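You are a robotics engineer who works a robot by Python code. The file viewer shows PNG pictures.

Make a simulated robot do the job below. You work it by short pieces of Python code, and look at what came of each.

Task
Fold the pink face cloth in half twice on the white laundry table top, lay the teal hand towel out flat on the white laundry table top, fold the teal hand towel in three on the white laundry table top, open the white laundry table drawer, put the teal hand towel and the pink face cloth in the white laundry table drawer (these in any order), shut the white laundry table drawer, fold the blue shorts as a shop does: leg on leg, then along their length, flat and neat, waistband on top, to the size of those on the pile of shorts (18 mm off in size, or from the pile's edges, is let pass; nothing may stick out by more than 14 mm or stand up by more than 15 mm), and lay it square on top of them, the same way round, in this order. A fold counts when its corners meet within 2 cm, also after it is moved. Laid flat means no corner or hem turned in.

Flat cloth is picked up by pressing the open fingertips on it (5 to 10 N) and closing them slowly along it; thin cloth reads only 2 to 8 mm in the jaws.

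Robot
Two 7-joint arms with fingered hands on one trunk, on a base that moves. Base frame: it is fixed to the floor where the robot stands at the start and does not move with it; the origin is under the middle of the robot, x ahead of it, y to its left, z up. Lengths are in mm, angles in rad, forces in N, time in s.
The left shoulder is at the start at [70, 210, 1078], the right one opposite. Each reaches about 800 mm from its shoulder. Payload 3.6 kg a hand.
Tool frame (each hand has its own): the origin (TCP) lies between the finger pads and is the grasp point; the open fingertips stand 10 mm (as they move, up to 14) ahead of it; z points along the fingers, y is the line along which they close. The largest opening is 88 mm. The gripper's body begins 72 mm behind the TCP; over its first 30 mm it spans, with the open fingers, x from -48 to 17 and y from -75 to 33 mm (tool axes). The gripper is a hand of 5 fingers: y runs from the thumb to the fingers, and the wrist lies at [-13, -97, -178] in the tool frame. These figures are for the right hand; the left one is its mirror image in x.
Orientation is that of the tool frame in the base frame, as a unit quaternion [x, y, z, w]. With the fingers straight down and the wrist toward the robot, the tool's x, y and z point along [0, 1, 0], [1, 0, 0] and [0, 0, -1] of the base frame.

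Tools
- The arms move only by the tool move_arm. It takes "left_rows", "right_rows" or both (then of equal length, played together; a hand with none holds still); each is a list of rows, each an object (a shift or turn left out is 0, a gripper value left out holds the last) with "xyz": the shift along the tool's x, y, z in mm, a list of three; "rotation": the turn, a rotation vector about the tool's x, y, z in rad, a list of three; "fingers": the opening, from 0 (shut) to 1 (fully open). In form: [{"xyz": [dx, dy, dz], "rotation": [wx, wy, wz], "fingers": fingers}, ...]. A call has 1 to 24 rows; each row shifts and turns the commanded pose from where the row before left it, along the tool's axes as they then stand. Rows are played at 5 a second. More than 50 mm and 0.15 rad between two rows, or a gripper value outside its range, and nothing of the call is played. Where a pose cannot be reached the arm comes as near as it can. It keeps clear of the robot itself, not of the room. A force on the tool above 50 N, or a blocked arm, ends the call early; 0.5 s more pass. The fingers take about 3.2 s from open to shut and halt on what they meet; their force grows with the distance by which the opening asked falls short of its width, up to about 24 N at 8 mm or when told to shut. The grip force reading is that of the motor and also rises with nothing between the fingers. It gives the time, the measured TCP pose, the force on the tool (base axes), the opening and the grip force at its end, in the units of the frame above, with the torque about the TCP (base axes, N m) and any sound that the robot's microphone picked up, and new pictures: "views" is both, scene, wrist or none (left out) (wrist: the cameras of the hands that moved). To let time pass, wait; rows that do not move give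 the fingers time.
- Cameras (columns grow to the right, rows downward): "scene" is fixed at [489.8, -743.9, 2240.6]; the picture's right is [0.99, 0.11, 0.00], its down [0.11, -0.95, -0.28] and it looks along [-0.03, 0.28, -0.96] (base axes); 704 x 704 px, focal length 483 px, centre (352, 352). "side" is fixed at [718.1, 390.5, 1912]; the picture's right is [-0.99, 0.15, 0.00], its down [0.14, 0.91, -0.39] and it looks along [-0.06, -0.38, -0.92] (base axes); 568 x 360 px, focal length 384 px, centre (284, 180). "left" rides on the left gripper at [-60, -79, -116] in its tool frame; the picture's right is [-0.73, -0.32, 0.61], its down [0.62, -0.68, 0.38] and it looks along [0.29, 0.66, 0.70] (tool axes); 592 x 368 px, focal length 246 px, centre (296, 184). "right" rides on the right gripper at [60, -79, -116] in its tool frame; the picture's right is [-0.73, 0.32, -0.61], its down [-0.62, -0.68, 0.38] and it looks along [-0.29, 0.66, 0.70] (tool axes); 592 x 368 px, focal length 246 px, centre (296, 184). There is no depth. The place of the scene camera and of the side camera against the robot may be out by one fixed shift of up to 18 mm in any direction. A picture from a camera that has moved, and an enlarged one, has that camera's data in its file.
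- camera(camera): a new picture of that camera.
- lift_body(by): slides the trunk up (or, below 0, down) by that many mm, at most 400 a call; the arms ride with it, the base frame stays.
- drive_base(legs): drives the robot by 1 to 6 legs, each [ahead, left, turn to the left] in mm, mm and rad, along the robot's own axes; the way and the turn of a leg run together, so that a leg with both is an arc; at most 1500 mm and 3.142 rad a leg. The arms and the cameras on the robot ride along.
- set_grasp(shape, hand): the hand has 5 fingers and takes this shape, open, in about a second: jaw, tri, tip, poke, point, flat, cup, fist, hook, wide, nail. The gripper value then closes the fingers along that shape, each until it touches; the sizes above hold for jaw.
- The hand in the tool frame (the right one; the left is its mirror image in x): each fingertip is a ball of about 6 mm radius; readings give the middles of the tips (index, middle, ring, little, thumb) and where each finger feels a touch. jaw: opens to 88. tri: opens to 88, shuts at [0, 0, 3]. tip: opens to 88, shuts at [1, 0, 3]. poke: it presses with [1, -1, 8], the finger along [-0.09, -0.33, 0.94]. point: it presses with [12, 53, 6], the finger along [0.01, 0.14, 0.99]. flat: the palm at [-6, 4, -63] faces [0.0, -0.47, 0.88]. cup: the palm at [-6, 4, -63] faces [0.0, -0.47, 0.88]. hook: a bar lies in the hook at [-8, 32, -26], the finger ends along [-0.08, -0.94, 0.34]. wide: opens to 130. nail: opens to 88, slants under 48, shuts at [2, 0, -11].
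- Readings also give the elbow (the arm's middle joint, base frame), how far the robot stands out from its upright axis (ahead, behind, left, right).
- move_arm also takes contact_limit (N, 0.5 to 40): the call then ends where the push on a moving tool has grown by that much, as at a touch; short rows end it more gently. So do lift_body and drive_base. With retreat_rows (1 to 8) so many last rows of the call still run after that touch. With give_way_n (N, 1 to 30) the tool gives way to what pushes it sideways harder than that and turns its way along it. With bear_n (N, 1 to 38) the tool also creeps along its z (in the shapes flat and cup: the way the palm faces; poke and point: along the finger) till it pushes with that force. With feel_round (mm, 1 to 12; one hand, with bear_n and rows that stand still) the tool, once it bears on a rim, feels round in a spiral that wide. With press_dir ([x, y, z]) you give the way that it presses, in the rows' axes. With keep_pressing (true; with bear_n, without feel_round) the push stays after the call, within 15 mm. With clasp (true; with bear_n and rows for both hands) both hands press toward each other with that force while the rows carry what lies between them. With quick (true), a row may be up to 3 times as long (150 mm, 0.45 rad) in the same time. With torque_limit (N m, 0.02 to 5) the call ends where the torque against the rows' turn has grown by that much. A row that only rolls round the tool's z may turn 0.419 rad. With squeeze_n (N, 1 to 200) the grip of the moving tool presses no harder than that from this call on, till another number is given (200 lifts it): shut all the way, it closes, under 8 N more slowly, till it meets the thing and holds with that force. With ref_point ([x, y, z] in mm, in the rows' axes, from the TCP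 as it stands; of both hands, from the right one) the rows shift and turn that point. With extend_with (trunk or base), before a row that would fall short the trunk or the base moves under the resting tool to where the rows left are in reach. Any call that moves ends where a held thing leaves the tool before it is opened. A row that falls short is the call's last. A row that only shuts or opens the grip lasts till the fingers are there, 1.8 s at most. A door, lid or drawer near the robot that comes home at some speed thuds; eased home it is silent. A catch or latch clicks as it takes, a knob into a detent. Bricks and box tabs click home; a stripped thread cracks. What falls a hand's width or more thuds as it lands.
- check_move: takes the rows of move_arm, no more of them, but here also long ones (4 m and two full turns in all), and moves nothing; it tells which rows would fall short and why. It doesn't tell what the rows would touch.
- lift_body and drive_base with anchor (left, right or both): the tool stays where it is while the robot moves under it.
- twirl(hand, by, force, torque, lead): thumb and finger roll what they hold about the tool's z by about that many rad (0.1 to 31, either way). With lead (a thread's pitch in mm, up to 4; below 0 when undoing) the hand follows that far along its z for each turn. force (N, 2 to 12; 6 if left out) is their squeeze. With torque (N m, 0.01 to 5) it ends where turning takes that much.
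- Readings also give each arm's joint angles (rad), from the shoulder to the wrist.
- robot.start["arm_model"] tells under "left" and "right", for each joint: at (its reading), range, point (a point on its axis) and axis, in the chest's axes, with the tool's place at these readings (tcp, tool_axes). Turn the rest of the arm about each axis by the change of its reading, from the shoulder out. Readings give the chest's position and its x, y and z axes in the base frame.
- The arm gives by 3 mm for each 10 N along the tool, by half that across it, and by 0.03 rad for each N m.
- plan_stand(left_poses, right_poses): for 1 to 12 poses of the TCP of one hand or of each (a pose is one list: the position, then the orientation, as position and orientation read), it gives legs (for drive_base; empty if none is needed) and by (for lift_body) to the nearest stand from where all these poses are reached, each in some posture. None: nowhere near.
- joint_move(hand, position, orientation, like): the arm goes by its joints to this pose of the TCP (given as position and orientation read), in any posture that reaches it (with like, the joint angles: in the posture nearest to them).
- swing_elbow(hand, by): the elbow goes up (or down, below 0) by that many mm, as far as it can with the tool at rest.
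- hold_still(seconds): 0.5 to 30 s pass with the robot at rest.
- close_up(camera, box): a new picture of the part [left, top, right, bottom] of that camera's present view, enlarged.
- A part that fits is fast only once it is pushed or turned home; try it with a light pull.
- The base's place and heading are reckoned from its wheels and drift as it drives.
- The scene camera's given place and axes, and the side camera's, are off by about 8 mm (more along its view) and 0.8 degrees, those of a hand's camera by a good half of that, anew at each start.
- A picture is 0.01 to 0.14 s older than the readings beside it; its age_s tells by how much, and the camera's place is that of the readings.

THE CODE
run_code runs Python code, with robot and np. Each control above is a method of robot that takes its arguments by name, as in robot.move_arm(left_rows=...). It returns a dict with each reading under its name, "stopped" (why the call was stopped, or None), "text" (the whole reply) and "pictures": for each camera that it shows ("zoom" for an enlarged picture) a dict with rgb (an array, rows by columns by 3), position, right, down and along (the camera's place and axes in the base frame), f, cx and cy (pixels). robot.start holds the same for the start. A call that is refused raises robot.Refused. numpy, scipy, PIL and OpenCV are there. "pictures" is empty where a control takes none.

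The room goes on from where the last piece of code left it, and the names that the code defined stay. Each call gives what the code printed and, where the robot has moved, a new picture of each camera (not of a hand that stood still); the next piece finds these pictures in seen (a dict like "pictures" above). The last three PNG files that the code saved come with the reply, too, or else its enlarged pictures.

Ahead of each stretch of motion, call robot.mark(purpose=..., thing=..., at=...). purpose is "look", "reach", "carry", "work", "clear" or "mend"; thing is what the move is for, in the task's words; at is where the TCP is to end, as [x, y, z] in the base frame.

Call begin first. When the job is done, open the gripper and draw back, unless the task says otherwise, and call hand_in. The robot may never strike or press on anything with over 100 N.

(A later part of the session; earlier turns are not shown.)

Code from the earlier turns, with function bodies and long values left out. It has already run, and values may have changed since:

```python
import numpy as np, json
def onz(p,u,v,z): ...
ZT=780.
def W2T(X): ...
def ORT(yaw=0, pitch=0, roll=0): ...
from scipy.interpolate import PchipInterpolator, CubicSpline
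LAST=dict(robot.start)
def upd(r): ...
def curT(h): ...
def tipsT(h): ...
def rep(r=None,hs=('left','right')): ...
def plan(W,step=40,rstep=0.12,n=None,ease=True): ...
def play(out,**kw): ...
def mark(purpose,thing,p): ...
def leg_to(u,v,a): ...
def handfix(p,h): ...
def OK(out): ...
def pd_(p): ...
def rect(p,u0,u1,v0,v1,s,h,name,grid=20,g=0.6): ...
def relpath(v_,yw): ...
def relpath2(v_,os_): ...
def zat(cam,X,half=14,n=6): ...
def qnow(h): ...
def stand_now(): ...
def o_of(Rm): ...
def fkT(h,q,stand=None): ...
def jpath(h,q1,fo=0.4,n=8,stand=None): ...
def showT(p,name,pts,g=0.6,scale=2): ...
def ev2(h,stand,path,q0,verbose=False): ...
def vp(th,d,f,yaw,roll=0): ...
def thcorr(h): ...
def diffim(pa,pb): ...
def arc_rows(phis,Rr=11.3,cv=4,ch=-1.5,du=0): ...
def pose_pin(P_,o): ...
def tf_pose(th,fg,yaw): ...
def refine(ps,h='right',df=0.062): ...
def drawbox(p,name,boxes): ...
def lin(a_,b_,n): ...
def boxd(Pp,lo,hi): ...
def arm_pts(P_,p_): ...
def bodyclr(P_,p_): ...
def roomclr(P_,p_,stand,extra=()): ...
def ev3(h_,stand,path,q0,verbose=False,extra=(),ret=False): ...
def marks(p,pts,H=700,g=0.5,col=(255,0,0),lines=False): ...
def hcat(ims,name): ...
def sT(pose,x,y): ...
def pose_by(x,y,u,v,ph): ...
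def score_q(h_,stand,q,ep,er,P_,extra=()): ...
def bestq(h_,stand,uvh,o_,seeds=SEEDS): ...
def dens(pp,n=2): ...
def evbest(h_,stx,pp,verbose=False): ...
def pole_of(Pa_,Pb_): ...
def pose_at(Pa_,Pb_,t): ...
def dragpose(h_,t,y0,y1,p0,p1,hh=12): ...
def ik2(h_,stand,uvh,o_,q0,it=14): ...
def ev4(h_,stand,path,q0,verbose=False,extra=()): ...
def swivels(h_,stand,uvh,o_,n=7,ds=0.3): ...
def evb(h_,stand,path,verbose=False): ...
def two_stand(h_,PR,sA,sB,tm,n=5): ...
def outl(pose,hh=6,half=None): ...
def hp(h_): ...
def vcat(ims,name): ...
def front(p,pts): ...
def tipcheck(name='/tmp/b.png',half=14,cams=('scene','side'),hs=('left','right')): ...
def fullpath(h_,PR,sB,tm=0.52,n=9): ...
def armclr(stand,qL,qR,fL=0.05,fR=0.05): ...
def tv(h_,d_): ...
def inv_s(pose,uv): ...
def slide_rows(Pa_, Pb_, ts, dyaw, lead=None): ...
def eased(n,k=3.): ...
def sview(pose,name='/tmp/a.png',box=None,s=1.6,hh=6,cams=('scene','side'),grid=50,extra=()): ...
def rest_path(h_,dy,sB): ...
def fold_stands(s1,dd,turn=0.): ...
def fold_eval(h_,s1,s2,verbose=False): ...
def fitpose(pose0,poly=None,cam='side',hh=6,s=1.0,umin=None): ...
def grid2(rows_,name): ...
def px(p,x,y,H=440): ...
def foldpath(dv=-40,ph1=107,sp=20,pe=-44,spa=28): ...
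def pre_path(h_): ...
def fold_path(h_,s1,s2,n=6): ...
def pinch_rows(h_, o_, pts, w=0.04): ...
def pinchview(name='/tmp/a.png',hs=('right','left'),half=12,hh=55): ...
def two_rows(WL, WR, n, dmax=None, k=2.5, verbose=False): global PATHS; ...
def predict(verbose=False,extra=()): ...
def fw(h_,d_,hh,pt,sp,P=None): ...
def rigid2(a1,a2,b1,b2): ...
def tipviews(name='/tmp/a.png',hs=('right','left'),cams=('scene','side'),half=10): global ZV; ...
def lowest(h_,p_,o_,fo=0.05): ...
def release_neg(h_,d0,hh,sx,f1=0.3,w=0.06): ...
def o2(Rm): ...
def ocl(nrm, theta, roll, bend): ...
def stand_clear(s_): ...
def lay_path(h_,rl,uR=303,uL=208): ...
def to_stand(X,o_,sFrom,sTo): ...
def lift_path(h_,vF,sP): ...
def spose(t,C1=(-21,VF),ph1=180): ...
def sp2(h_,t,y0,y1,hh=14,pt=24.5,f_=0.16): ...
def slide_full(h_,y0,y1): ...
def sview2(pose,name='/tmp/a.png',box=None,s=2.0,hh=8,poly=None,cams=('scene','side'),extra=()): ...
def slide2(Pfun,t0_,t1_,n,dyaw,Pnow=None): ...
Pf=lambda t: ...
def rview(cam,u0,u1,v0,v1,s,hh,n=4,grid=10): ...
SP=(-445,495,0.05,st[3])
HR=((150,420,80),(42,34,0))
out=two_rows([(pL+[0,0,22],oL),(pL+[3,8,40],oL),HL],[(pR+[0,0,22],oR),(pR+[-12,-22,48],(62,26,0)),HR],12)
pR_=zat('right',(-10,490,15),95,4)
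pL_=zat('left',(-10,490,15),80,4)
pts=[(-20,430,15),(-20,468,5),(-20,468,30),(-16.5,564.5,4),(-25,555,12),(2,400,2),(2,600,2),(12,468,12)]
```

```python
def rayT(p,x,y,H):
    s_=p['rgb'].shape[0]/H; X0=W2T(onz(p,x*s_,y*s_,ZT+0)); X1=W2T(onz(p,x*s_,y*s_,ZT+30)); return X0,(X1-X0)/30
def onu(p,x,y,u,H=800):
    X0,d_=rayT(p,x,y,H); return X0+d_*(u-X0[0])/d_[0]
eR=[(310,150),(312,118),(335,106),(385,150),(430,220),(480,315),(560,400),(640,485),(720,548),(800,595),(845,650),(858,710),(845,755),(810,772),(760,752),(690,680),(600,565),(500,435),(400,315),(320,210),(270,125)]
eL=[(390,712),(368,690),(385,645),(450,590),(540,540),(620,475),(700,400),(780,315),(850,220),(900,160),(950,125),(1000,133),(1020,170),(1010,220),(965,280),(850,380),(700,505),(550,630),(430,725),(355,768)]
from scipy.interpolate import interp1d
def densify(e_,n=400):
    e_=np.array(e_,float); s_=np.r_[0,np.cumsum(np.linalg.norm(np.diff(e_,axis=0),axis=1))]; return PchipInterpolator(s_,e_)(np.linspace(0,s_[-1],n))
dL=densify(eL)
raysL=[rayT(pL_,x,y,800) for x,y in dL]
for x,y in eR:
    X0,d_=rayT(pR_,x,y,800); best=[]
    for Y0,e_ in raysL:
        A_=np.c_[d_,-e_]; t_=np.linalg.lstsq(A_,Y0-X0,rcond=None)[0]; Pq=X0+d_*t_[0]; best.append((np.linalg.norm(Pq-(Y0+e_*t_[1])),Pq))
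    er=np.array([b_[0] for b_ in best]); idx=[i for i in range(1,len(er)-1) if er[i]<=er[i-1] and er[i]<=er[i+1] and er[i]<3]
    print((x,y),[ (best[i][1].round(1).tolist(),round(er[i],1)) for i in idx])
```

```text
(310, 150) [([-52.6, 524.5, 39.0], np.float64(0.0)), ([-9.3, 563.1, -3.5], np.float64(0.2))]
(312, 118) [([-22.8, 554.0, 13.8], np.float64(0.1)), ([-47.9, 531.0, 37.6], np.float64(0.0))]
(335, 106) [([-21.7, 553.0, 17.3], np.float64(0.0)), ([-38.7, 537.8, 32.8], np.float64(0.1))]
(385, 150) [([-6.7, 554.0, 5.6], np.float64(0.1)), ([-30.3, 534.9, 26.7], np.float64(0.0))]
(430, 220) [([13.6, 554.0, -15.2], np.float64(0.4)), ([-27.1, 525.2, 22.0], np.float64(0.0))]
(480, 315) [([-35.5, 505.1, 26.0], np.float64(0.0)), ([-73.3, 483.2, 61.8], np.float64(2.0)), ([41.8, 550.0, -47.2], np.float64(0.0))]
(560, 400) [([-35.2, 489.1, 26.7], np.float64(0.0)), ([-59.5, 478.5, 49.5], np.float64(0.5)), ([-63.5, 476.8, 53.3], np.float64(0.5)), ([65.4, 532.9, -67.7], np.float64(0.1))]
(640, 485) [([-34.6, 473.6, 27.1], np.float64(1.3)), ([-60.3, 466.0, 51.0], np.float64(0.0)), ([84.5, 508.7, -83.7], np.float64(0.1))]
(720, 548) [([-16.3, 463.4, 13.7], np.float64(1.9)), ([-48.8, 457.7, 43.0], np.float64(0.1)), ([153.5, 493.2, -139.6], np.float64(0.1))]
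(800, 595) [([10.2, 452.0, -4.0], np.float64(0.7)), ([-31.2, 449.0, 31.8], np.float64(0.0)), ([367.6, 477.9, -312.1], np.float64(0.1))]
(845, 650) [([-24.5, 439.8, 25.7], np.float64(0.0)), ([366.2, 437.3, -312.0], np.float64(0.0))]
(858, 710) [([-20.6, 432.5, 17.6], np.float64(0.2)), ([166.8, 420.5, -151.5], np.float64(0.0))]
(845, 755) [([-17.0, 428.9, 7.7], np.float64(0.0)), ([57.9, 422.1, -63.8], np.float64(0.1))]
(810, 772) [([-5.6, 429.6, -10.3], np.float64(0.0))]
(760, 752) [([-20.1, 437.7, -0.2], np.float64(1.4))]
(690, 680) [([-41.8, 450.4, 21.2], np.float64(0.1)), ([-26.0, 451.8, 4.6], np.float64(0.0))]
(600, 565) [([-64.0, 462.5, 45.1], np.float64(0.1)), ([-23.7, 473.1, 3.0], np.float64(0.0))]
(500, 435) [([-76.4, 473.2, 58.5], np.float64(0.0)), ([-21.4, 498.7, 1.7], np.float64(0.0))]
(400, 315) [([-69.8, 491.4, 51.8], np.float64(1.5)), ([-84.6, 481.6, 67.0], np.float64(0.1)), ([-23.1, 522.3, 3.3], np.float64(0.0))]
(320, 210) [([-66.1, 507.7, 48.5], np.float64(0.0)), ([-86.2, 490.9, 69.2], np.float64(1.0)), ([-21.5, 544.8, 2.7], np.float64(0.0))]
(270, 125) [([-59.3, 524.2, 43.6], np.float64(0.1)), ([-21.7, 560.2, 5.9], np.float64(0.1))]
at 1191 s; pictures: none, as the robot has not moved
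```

```python
mark('reach','blue shorts',(60,440,60))
r=upd(robot.set_grasp(shape='flat',hand='right')); print(r['text'][:1500])
print(np.round(tipsT('right'),1)); rep()
p_,o_=curT('right'); print(np.round([(ORT(*o_).T@(np.array(t_)-p_)) for t_ in tipsT('right')],1))
hcat([marks(zat('scene',(0,450,100),30,3),list(tipsT('right')),H=700),marks(zat('side',(0,450,100),40,3),list(tipsT('right')),H=700)],'/tmp/a.png')
```

```text
time: 1191.5
left_position: [375.2, 206.6, 854.5]
left_orientation: [0.604, 0.765, 0.177, 0.138]
left_force: [0.3, 1.8, 1.3]
left_ft_torque: [-0.17, 0.23, -0.17]
left_gripper_width: 15.6
left_grasp_force: 0.1
left_shape: jaw
left_fingertips: [[-5.5, 11.8, 2.3], [8.8, 12.9, 3.0], [23.3, 13.7, -0.1], [35.9, 15.3, -9.9], [-0.3, -14.4, 2.1]]
left_joint angles: [-0.065, 0.613, -0.958, 2.066, -0.721, -0.887, 1.23]
left_elbow: [-34.0, 333.0, 1017.0]
right_position: [488.0, 91.7, 858.8]
right_orientation: [0.348, 0.89, 0.273, 0.108]
right_force: [0.3, -1.0, -0.9]
right_ft_torque: [0.13, -0.07, 0.11]
right_gripper_width: 80.7
right_grasp_force: 0.0
right_shape: flat
right_fingertips: [[9.1, 77.8, -17.3], [-8.7, 82.9, -10.7], [-27.0, 75.7, -15.3], [-46.0, 57.6, -25.0], [37.6, 46.8, -40.1]]
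right_joint angles: [0.182, 0.731, -1.124, 1.929, -0.853, -0.698, 1.534]
right_elbow: [353.0, -327.0, 1043.0]
trunk travel left (down, up): [-818.0, 122.0]
robot x, y, heading: [70.6, -23.5, 0.455]
stands out: [500.0, 270.0, 440.0, 470.0]
chest position: [66.2, -26.4, 1282.4]
chest axes: [[0.8981, 0.4399, -0.0012], [-0.4399, 0.8981, 0.0001], [0.0011, 0.0004, 1.0]]
stops so far: 1
[[ 35.4 475.2 136.8]
 [ 49.9 462.3 134.2]
 [ 49.8 442.1 134. ]
 [ 39.  416.3 131.9]
 [-11.5 485.2 138.2]]
left T [-70.1 593.7  74.5] o [-9.4 25.9  0.2] F [0.3, 1.8, 1.3] w 15.6 g 0.1 q [-0.06  0.61 -0.96  2.07 -0.72 -0.89  1.23]
right T [-10.6 444.1  78.8] o [24.6 34.2 -0.2] F [0.3, -1.0, -0.9] w 80.7 g 0.0 q [ 0.18  0.73 -1.12  1.93 -0.85 -0.7   1.53]
t 1191.5 chest z 1282.4
[[  9.1  77.8 -17.3]
 [ -8.7  82.9 -10.7]
 [-27.   75.7 -15.3]
 [-46.   57.6 -25. ]
 [ 37.6  46.8 -40.1]]
at 1191 s; pictures: scene, right, side, a.png
```

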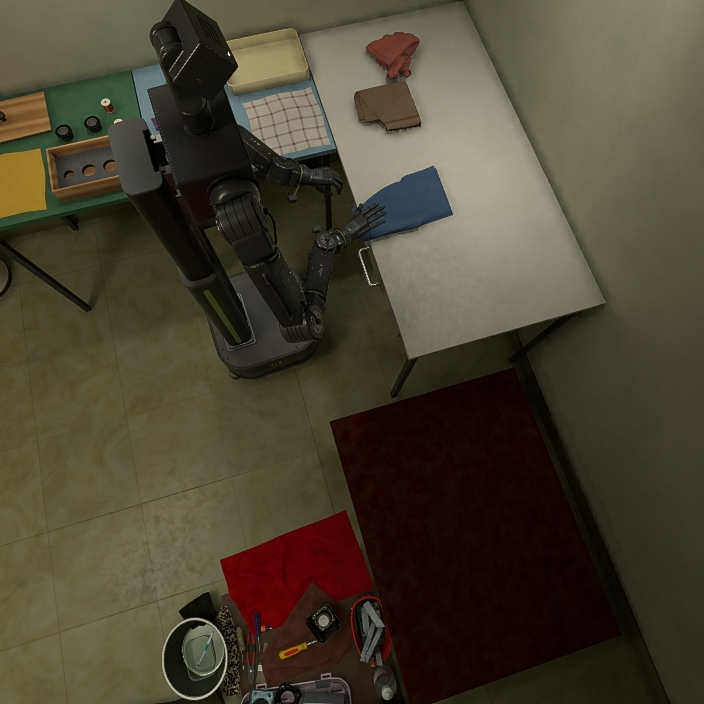

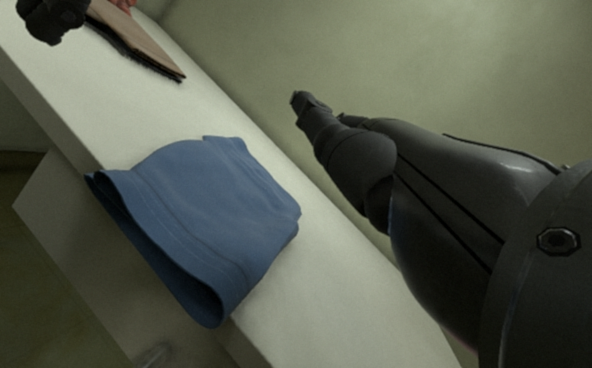

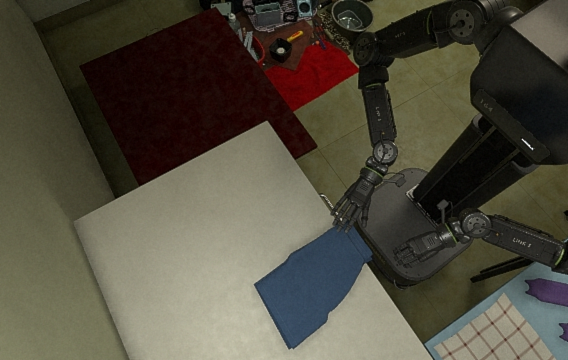

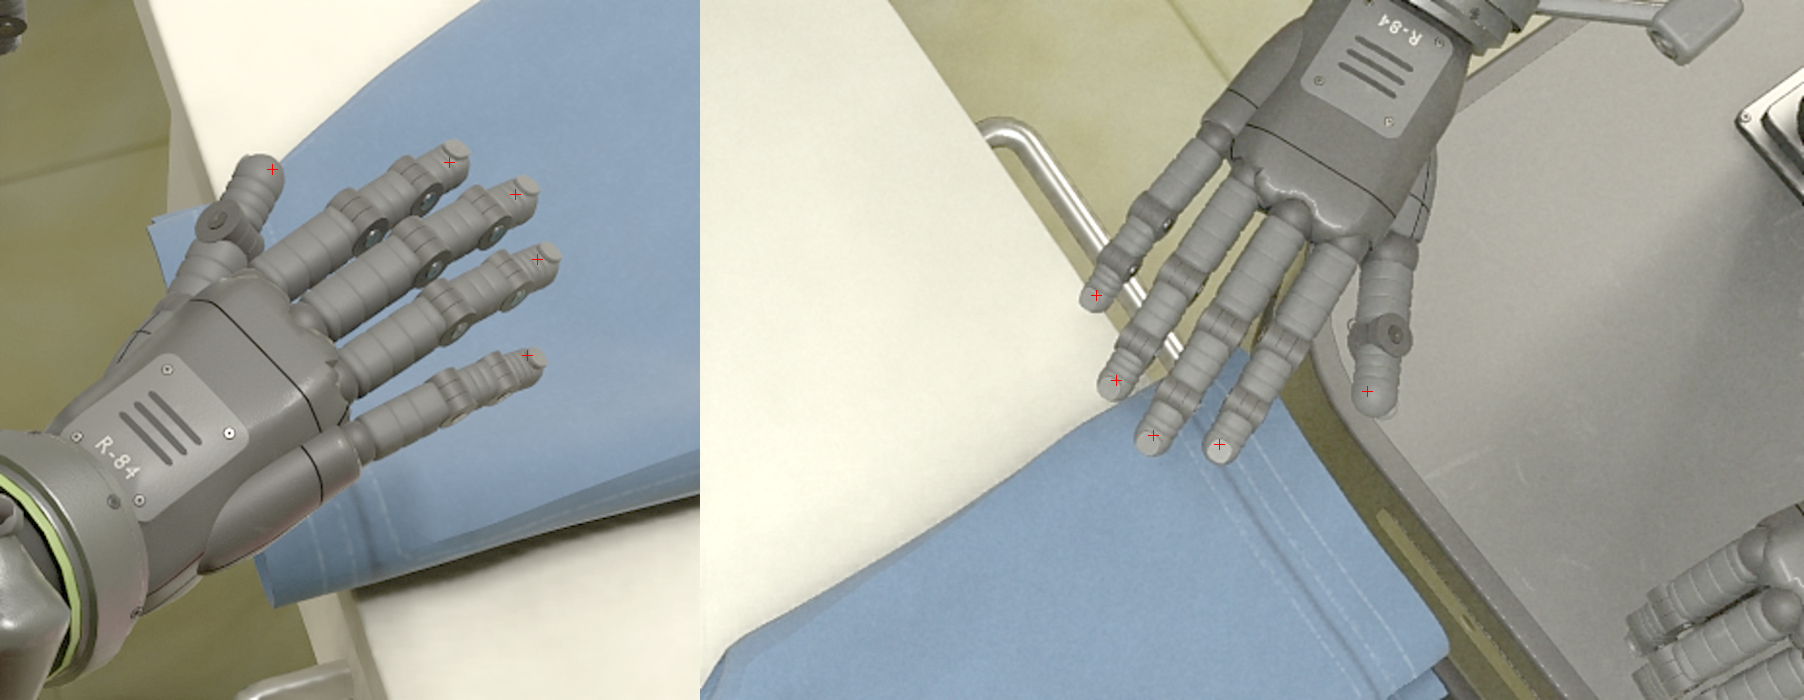

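```python
FT=np.array([[9.1,77.8,-17.3],[-8.7,82.9,-10.7],[-27.0,75.7,-15.3],[-46.0,57.6,-25.0],[37.6,46.8,-40.1],[-6,4,-63],[60,-79,-116],[-13,-97,-178]])
def flat_tcp(tip,o_,h_='right'):
    m_=np.array([1 if h_=='right' else -1,1,1]); return np.array(tip,float)-ORT(*o_)@(FT[1]*m_)
def flat_pts(p_,o_,h_='right'):
    m_=np.array([1 if h_=='right' else -1,1,1]); return np.array(p_)+(ORT(*o_)@(FT*m_).T).T
OF=(5,33,0); XF=flat_tcp((148,435,18),OF); print(XF); print(flat_pts(XF,OF).round(0))
W={'right':[(XF+[-22,0,62],(9,33,0),None),(XF+[0,0,28],OF,None),(XF+[0,0,8],OF,None)]}
out=plan(W,step=22,rstep=0.08); print(len(out['right_rows'])); print(OK(out))
s_,qs=ev4('right',stand_now(),[(w_[0],w_[1]) for w_ in W['right']]+[(XF,OF)],LAST['right_joint angles'],True)
# underside silhouette of the hand as its own camera sees it: elevation angles
pH=handfix(robot.camera(camera='right')['pictures']['right'],'right')
for x,y in [(292,105),(300,130),(330,165),(362,205),(372,228),(388,235),(395,265),(420,310),(455,345),(478,365)]:
    d_=np.array(pH['along'])+np.array(pH['right'])*(x-pH['cx'])/pH['f']+np.array(pH['down'])*(y-pH['cy'])/pH['f']; d_/=np.linalg.norm(d_)
    dT=W2T(np.array(pH['position'])+d_*100)-W2T(np.array(pH['position'])); dt=ORT(*curT('right')[1]).T@dT/100
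    t_=(60-(5 if y>220 else 30))/-dt[0] if dt[0]<0 else 0; Pq=np.array([60,-79,-116])+dt*t_
    print((x,y),'tool',Pq.round(0),'height at pitch 33: %.0f'%(Pq[1]*np.sin(np.radians(33))-Pq[2]*np.cos(np.radians(33))),'fwd %.0f'%(Pq[1]*np.cos(np.radians(33))+Pq[2]*np.sin(np.radians(33))))
```

```text
[ 83.786 438.115 -36.124]
[[139. 452.  21.]
 [148. 435.  18.]
 [141. 416.  18.]
 [122. 395.  16.]
 [ 98. 477.  23.]
 [ 53. 429.  19.]
 [-50. 487.  18.]
 [-93. 410.  60.]]
10
10 rows: every row is in reach
right fingertips at the last pose, as now bent (base frame): [[623.0, 157.0, 808.0], [639.0, 144.0, 805.0], [639.0, 124.0, 806.0], [630.0, 98.0, 804.0], [576.0, 163.0, 811.0]]
True
r [ 62. 438.  26.] [ 9 33  0] s 0.63 err 0 body 95 room 81 [ 0.23  0.48 -1.05  1.56 -0.9  -0.78  1.63] el [ 148. -330. -273.]
r [ 84. 438.  -8.] [ 5 33  0] s 0.62 err 0 body 78 room 42 [ 0.26  0.36 -1.03  1.33 -1.01 -0.76  1.76] el [ 160. -296. -281.]
r [ 84. 438. -28.] [ 5 33  0] s 0.35 err 0 body 72 room 26 [ 0.27  0.32 -1.04  1.22 -1.1  -0.73  1.86] el [ 162. -285. -284.]
r [ 84. 438. -36.] [ 5 33  0] s 0.26 err 0 body 70 room 20 [ 0.28  0.31 -1.05  1.17 -1.13 -0.73  1.91] el [ 164. -280. -284.]
(292, 105) tool [ 30. 224.  88.] height at pitch 33: 48 fwd 235
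(300, 130) tool [ 30.  61. -11.] height at pitch 33: 43 fwd 45
(330, 165) tool [ 30. -15. -66.] height at pitch 33: 47 fwd -48
(362, 205) tool [ 30. -42. -85.] height at pitch 33: 49 fwd -81
(372, 228) tool [  5. -24. -66.] height at pitch 33: 42 fwd -56
(388, 235) tool [  5. -29. -73.] height at pitch 33: 45 fwd -64
(395, 265) tool [  5. -41. -76.] height at pitch 33: 42 fwd -75
(420, 310) tool [  5. -53. -83.] height at pitch 33: 41 fwd -90
(455, 345) tool [  5. -60. -90.] height at pitch 33: 43 fwd -99
(478, 365) tool [  5. -63. -94.] height at pitch 33: 44 fwd -104
at 1191 s; pictures: scene, side
```

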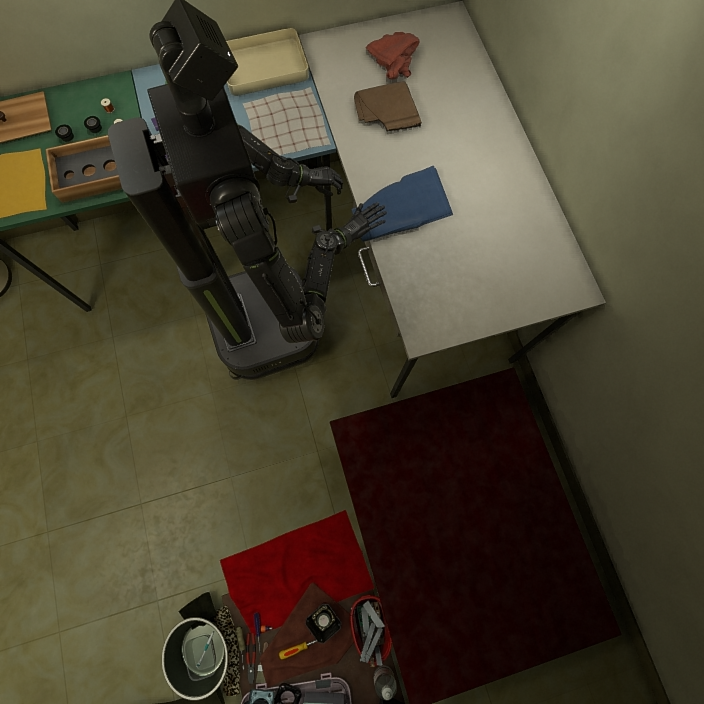

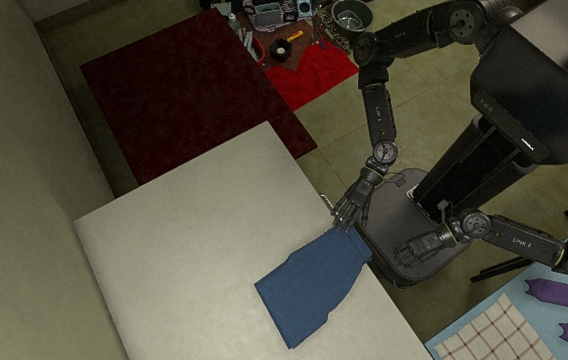

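```python
OF=(8,30.5,0); XF=flat_tcp((162,435,18),OF); print(XF); print(flat_pts(XF,OF).round(0))
W={'right':[(XF+[-25,0,62],(11,31,0),None),(XF+[0,0,28],OF,None),(XF+[0,0,7],OF,None)]}
out=plan(W,step=22,rstep=0.08)
if OK(out):
    mark('reach','blue shorts',XF+[0,0,7])
    r=play(out); print(r['stopped']); rep()
    if not r['stopped']:
        mark('work','blue shorts',XF)
        r=upd(robot.move_arm(right_rows=[{'xyz':[0,0,0]}]*8,bear_n=12,press_dir=pd_(30.5))); print(r['text'][:1800]); rep(); print(np.round(tipsT('right'),1))
        marks(zat('left',(40,460,15),110,3),list(tipsT('right')),H=800).save('/tmp/a.png')
```

```text
[ 95.433 434.43  -33.294]
[[152. 452.  21.]
 [162. 435.  18.]
 [156. 416.  18.]
 [138. 394.  17.]
 [110. 474.  25.]
 [ 68. 425.  23.]
 [-39. 476.  27.]
 [-75. 397.  71.]]
10 rows: every row is in reach
right fingertips at the last pose, as now bent (base frame): [[635.0, 162.0, 808.0], [652.0, 149.0, 804.0], [654.0, 130.0, 805.0], [646.0, 103.0, 805.0], [589.0, 165.0, 812.0]]
None
left T [-70.2 593.9  74.4] o [-9.4 25.9  0.2] F [0.5, 1.9, 1.5] w 15.6 g 0.1 q [-0.07  0.61 -0.96  2.06 -0.72 -0.89  1.23]
right T [ 95.  434.3 -26.3] o [ 7.9 30.6  0.1] F [0.0, -1.8, -0.4] w 80.7 g 0.1 q [ 0.31  0.35 -1.03  1.22 -1.01 -0.64  1.79]
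t 1194.1 chest z 1283.1
time: 1196.0
left_position: [374.4, 206.7, 854.5]
left_orientation: [0.604, 0.764, 0.177, 0.138]
left_force: [0.6, 2.1, 1.6]
left_mean force: [0.48, 1.9, 1.45]
left_ft_torque: [-0.18, 0.28, -0.2]
left_gripper_width: 15.6
left_grasp_force: 0.0
left_shape: jaw
left_fingertips: [[-5.5, 11.8, 2.3], [8.8, 12.9, 3.0], [23.3, 13.7, -0.1], [35.9, 15.3, -9.9], [-0.3, -14.4, 2.1]]
left_joint angles: [-0.065, 0.611, -0.958, 2.061, -0.723, -0.885, 1.232]
left_elbow: [-34.0, 333.0, 1018.0]
right_position: [588.7, 124.5, 735.1]
right_orientation: [0.478, 0.839, 0.227, 0.126]
right_force: [-1.2, -1.8, 11.3]
right_mean force: [0.58, -1.35, 4.45]
right_ft_torque: [-0.01, 0.35, 0.11]
right_gripper_width: 80.7
right_grasp_force: 0.1
right_shape: flat
right_fingertips: [[10.0, 79.7, -20.6], [-9.2, 88.8, -15.8], [-27.4, 81.8, -19.7], [-45.7, 63.1, -29.7], [34.3, 47.7, -40.2]]
right_joint angles: [0.319, 0.302, -1.031, 1.103, -1.089, -0.604, 1.888]
right_elbow: [347.0, -198.0, 1003.0]
right joints allow a turn about the tool's z of: [1.222, -1.745]
trunk travel left (down, up): [-818.0, 122.0]
robot x, y, heading: [70.6, -23.5, 0.455]
stands out: [610.0, 270.0, 440.0, 360.0]
chest position: [64.6, -26.4, 1283.2]
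chest axes: [[0.8981, 0.4399, 0.0], [-0.4399, 0.8981, -0.0005], [-0.0002, 0.0004, 1.0]]
stops so far: 1
left T [-70.8 594.1  74.5] o [-9.5 26.   0.2] F [0.6, 2.1, 1.6] w 15.6 g 0.0 q [-0.06  0.61 -0.96  2.06 -0.72 -0.88  1.23]
right T [ 95.  435.4 -44.9] o [ 7.8 30.1  0.4] F [-1.2, -1.8, 11.3] w 80.7 g 0.1 q [ 0.32  0.3  -1.03  1.1  -1.09 -0.6   1.89]
t 1196.0 chest z 1283.2
[[151.7 453.1  12.9]
 [164.5 435.5  13.2]
 [159.1 416.4  13. ]
 [140.7 395.3  12.2]
 [111.2 472.   14. ]]
at 1196 s; pictures: scene, right, side, a.png
```

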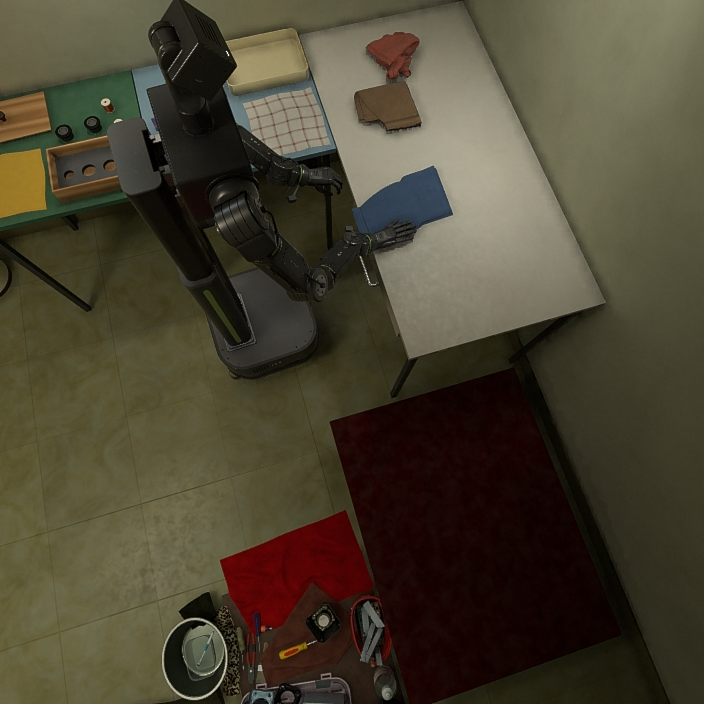

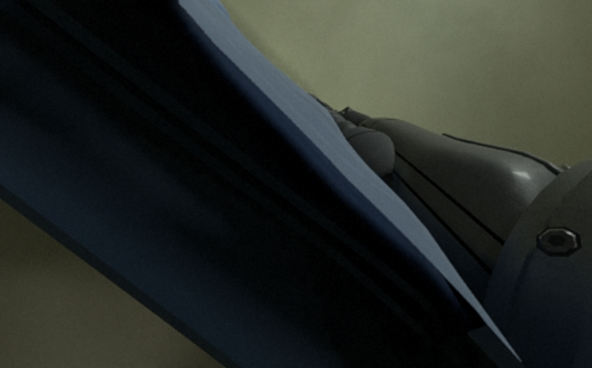

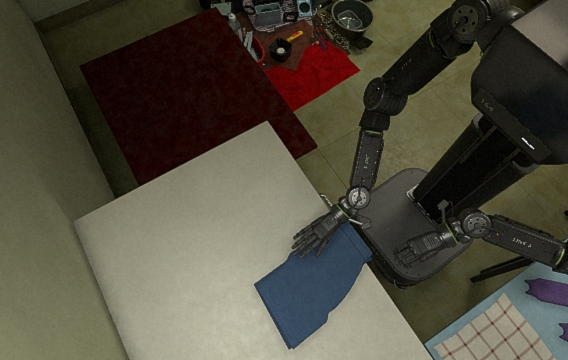

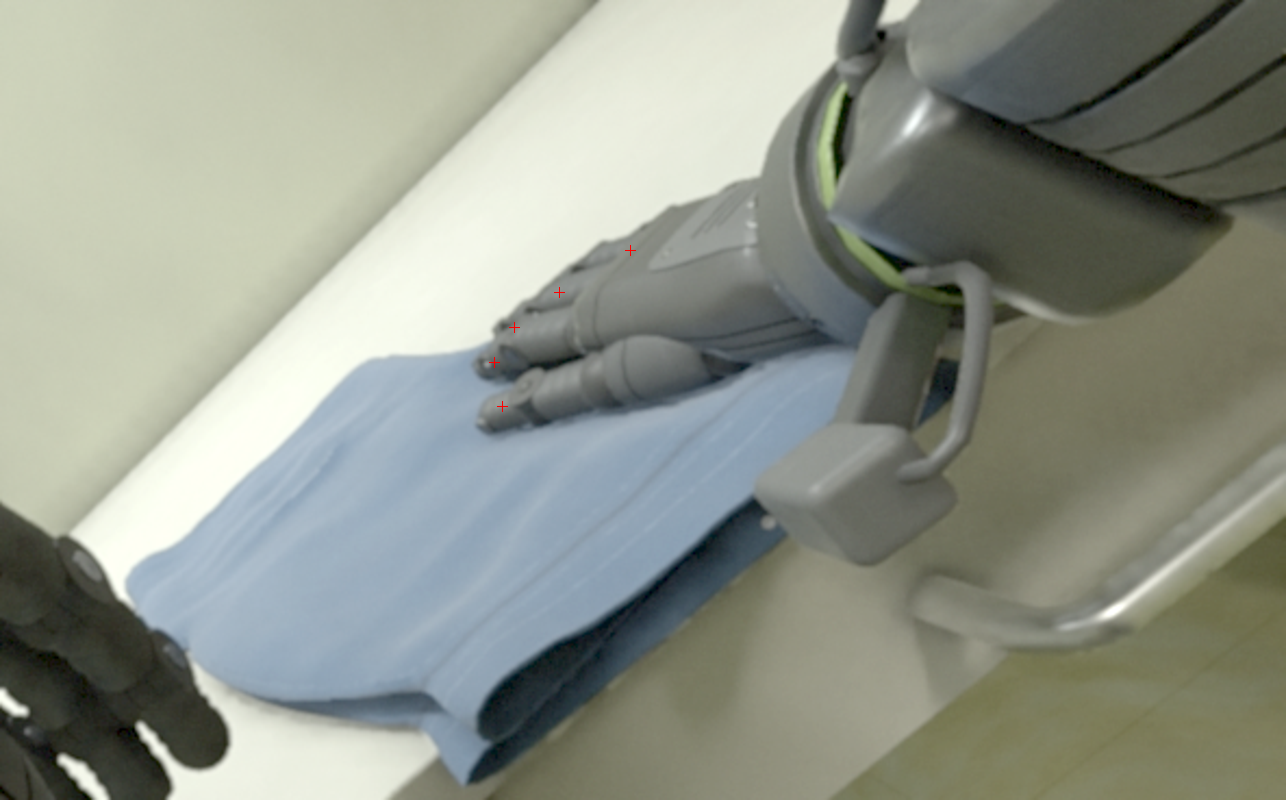

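```python
p_,o_=curT('right')
W={'right':[(p_+[0,0,32],OF,None),(p_+[-25,0,75],(10,32,0),None)]}
out=plan(W,step=16,rstep=0.08)
if OK(out):
    mark('clear','blue shorts',p_+[-25,0,75])
    r=play(out); print(r['stopped']); rep()
    pL2=zat('left',(-10,490,15),80,4)
    marks(pL2,pts,H=800).save('/tmp/a.png')
```

```text
8 rows: every row is in reach
right fingertips at the last pose, as now bent (base frame): [[608.0, 153.0, 867.0], [627.0, 142.0, 867.0], [630.0, 123.0, 867.0], [622.0, 95.0, 866.0], [564.0, 153.0, 866.0]]
None
left T [-70.1 593.9  74.4] o [-9.4 25.9  0.2] F [0.6, 1.4, 0.5] w 15.6 g 0.0 q [-0.06  0.61 -0.96  2.06 -0.72 -0.89  1.23]
right T [ 69.8 434.3  26.7] o [10.  32.3 -0.4] F [0.3, -0.7, -0.7] w 80.7 g 0.1 q [ 0.23  0.47 -1.    1.54 -0.87 -0.73  1.58]
t 1198.2 chest z 1283.1
at 1198 s; pictures: scene, right, side, a.png
```

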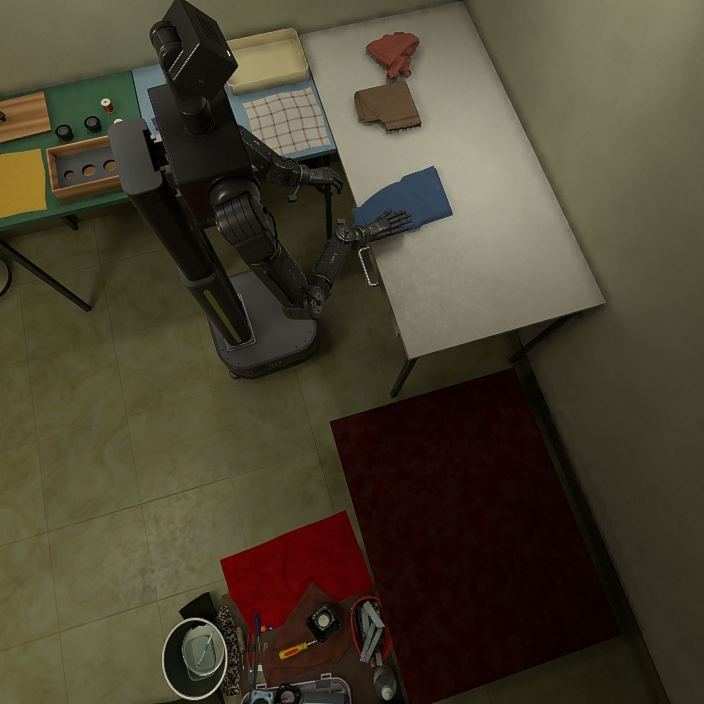

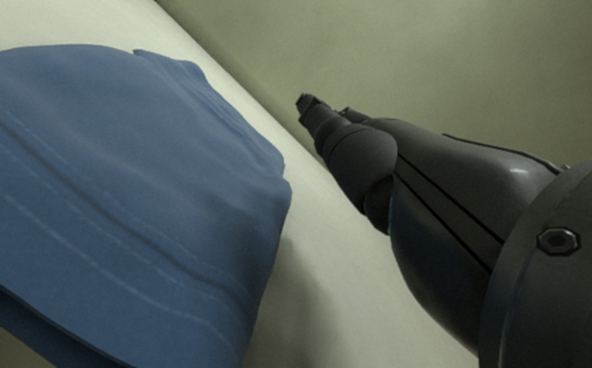

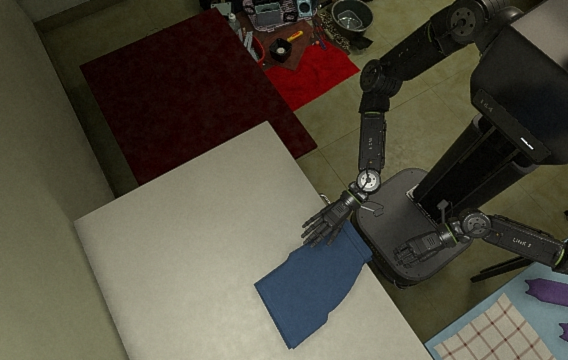

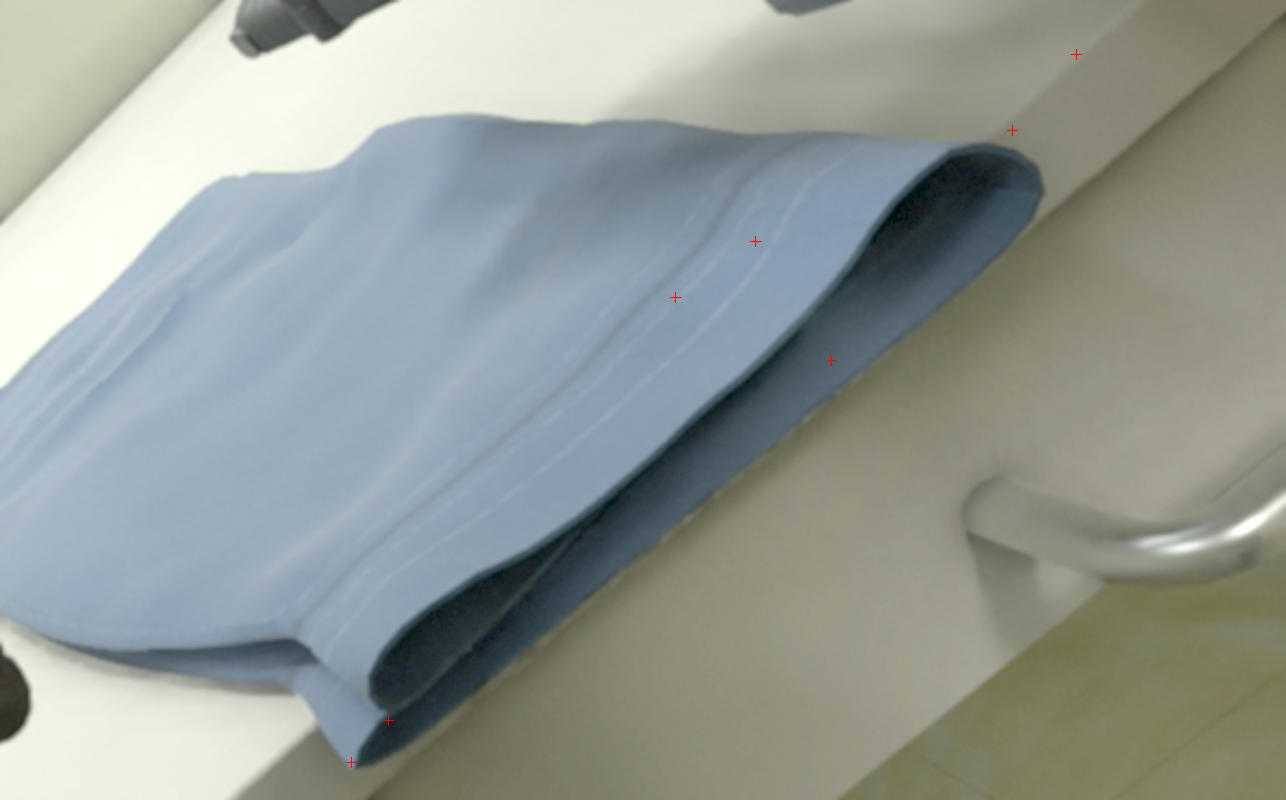

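```python
def onv(p,x,y,v,H=800):
    X0,d_=rayT(p,x,y,H); return X0+d_*(v-X0[1])/d_[1]
print('cam',W2T(np.array(pL2['position'])).round(0))
for nm,p,ee in (('before',pL_,[(360,118),(400,111),(500,113),(600,103),(690,96),(780,108),(880,118),(950,124)]),('after',pL2,[(380,130),(450,114),(520,121),(580,125),(640,120),(750,133),(850,134),(960,143)])):
    print(nm)
    for x,y in ee: print('  ',onv(p,x,y,440).round(0),onv(p,x,y,450).round(0))
sview2((311,422,180),'/tmp/b.png',box=(-50,340,400,670),s=2.5,hh=8)
```

```text
cam [-189.  553.  138.]
before
   [183. 440.  24.] [150. 450.  34.]
   [152. 440.  27.] [122. 450.  37.]
   [ 99. 440.  27.] [ 73. 450.  36.]
   [ 56. 440.  30.] [ 34. 450.  39.]
   [ 27. 440.  31.] [  8. 450.  41.]
   [  7. 440.  29.] [-11. 450.  38.]
   [-13. 440.  27.] [-28. 450.  37.]
   [-25. 440.  26.] [-39. 450.  36.]
after
   [176. 440.  19.] [144. 450.  30.]
   [125. 440.  26.] [ 97. 450.  36.]
   [ 93. 440.  24.] [ 68. 450.  34.]
   [ 69. 440.  24.] [ 46. 450.  34.]
   [ 47. 440.  25.] [ 26. 450.  35.]
   [ 18. 440.  23.] [ -0. 450.  33.]
   [ -5. 440.  23.] [-21. 450.  34.]
   [-24. 440.  22.] [-39. 450.  33.]
at 1198 s; pictures: b.png
```

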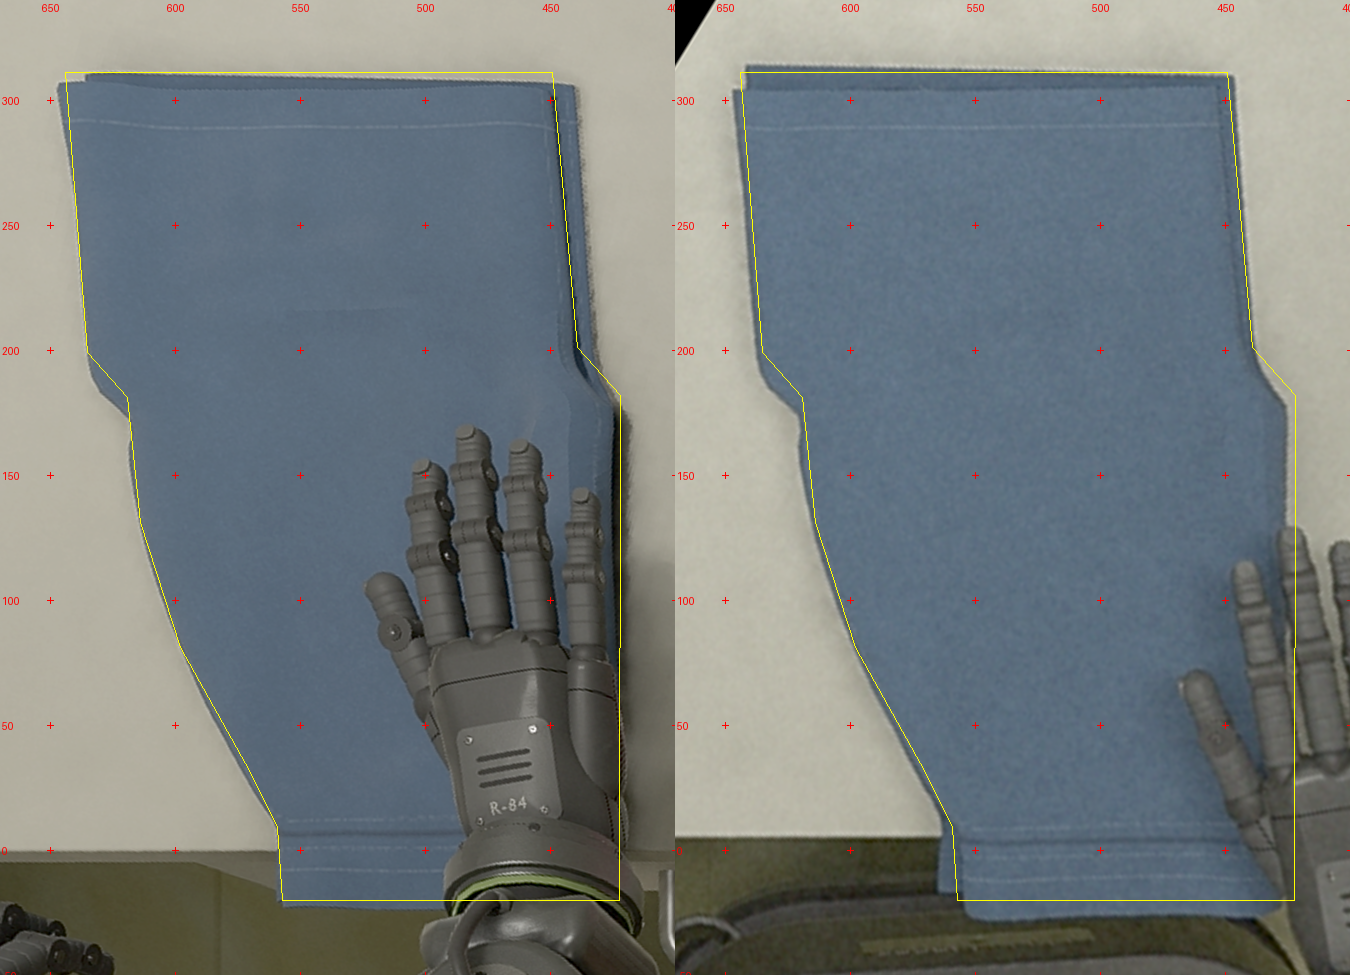

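```python
OF=(7,30.5,0); XF=flat_tcp((160,432,18),OF)
W={'right':[(XF+[0,0,26],OF,None),(XF+[0,0,-3],OF,None)]}
out=plan(W,step=16,rstep=0.08)
if OK(out):
    mark('work','blue shorts',XF+[0,0,-11])
    r=play(out); print(r['stopped']); rep()
    if not r['stopped']:
        r=upd(robot.move_arm(right_rows=[{'xyz':[0,0,0]}]*24,bear_n=16,press_dir=pd_(30.5))); print(r['stopped']); rep(); print(np.round(tipsT('right'),1))
        pL3=zat('left',(-10,490,15),80,2)
        p_,o_=curT('right')
        out=plan({'right':[(p_+[0,0,32],OF,None),(p_+[-25,0,75],(10,32,0),None)]},step=16,rstep=0.08)
        if OK(out):
            mark('clear','blue shorts',p_+[-25,0,75]); r=play(out); print(r['stopped']); rep()
            pL4=zat('left',(-10,490,15),80,4); marks(pL4,pts,H=800).save('/tmp/a.png'); marks(pL3,pts,H=800).save('/tmp/b.png')
```

```text
7 rows: every row is in reach
right fingertips at the last pose, as now bent (base frame): [[634.0, 159.0, 802.0], [653.0, 148.0, 802.0], [655.0, 128.0, 802.0], [645.0, 101.0, 801.0], [589.0, 161.0, 802.0]]
None
left T [-70.1 594.   74.4] o [-9.4 25.9  0.2] F [0.6, 1.4, 0.4] w 15.6 g 0.1 q [-0.07  0.61 -0.96  2.06 -0.72 -0.88  1.23]
right T [ 93.2 433.4 -36.3] o [ 7.4 30.7 -0.1] F [0.6, -0.7, -0.6] w 80.7 g 0.0 q [ 0.29  0.32 -1.    1.16 -1.07 -0.63  1.83]
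t 1200.0 chest z 1283.4
None
left T [-71.3 594.   75.1] o [-9.5 26.   0.2] F [0.4, 2.1, -0.5] w 15.6 g 0.1 q [-0.06  0.61 -0.96  2.06 -0.72 -0.88  1.23]
right T [ 93.1 434.1 -45.4] o [ 7.2 30.   0.5] F [0.7, -2.2, 16.5] w 80.7 g 0.1 q [ 0.3   0.29 -1.    1.1  -1.1  -0.6   1.88]
t 1204.9 chest z 1283.5
[[150.1 451.3  12.3]
 [162.8 433.6  12.6]
 [157.2 414.5  12.4]
 [138.6 393.6  11.5]
 [111.5 464.5  13.8]]
8 rows: every row is in reach
right fingertips at the last pose, as now bent (base frame): [[606.0, 151.0, 865.0], [625.0, 140.0, 866.0], [628.0, 121.0, 865.0], [620.0, 93.0, 864.0], [566.0, 146.0, 864.0]]
None
left T [-70.1 593.9  74.6] o [-9.4 25.9  0.2] F [0.2, 2.2, 0.1] w 15.6 g 0.0 q [-0.06  0.61 -0.96  2.06 -0.72 -0.88  1.23]
right T [ 67.7 433.4  23.9] o [ 9.8 32.5 -0.4] F [0.9, -1.3, -0.7] w 80.7 g 0.2 q [ 0.21  0.46 -0.97  1.54 -0.9  -0.71  1.58]
t 1207.4 chest z 1283.4
at 1207 s; pictures: scene, side, a.png, b.png
```

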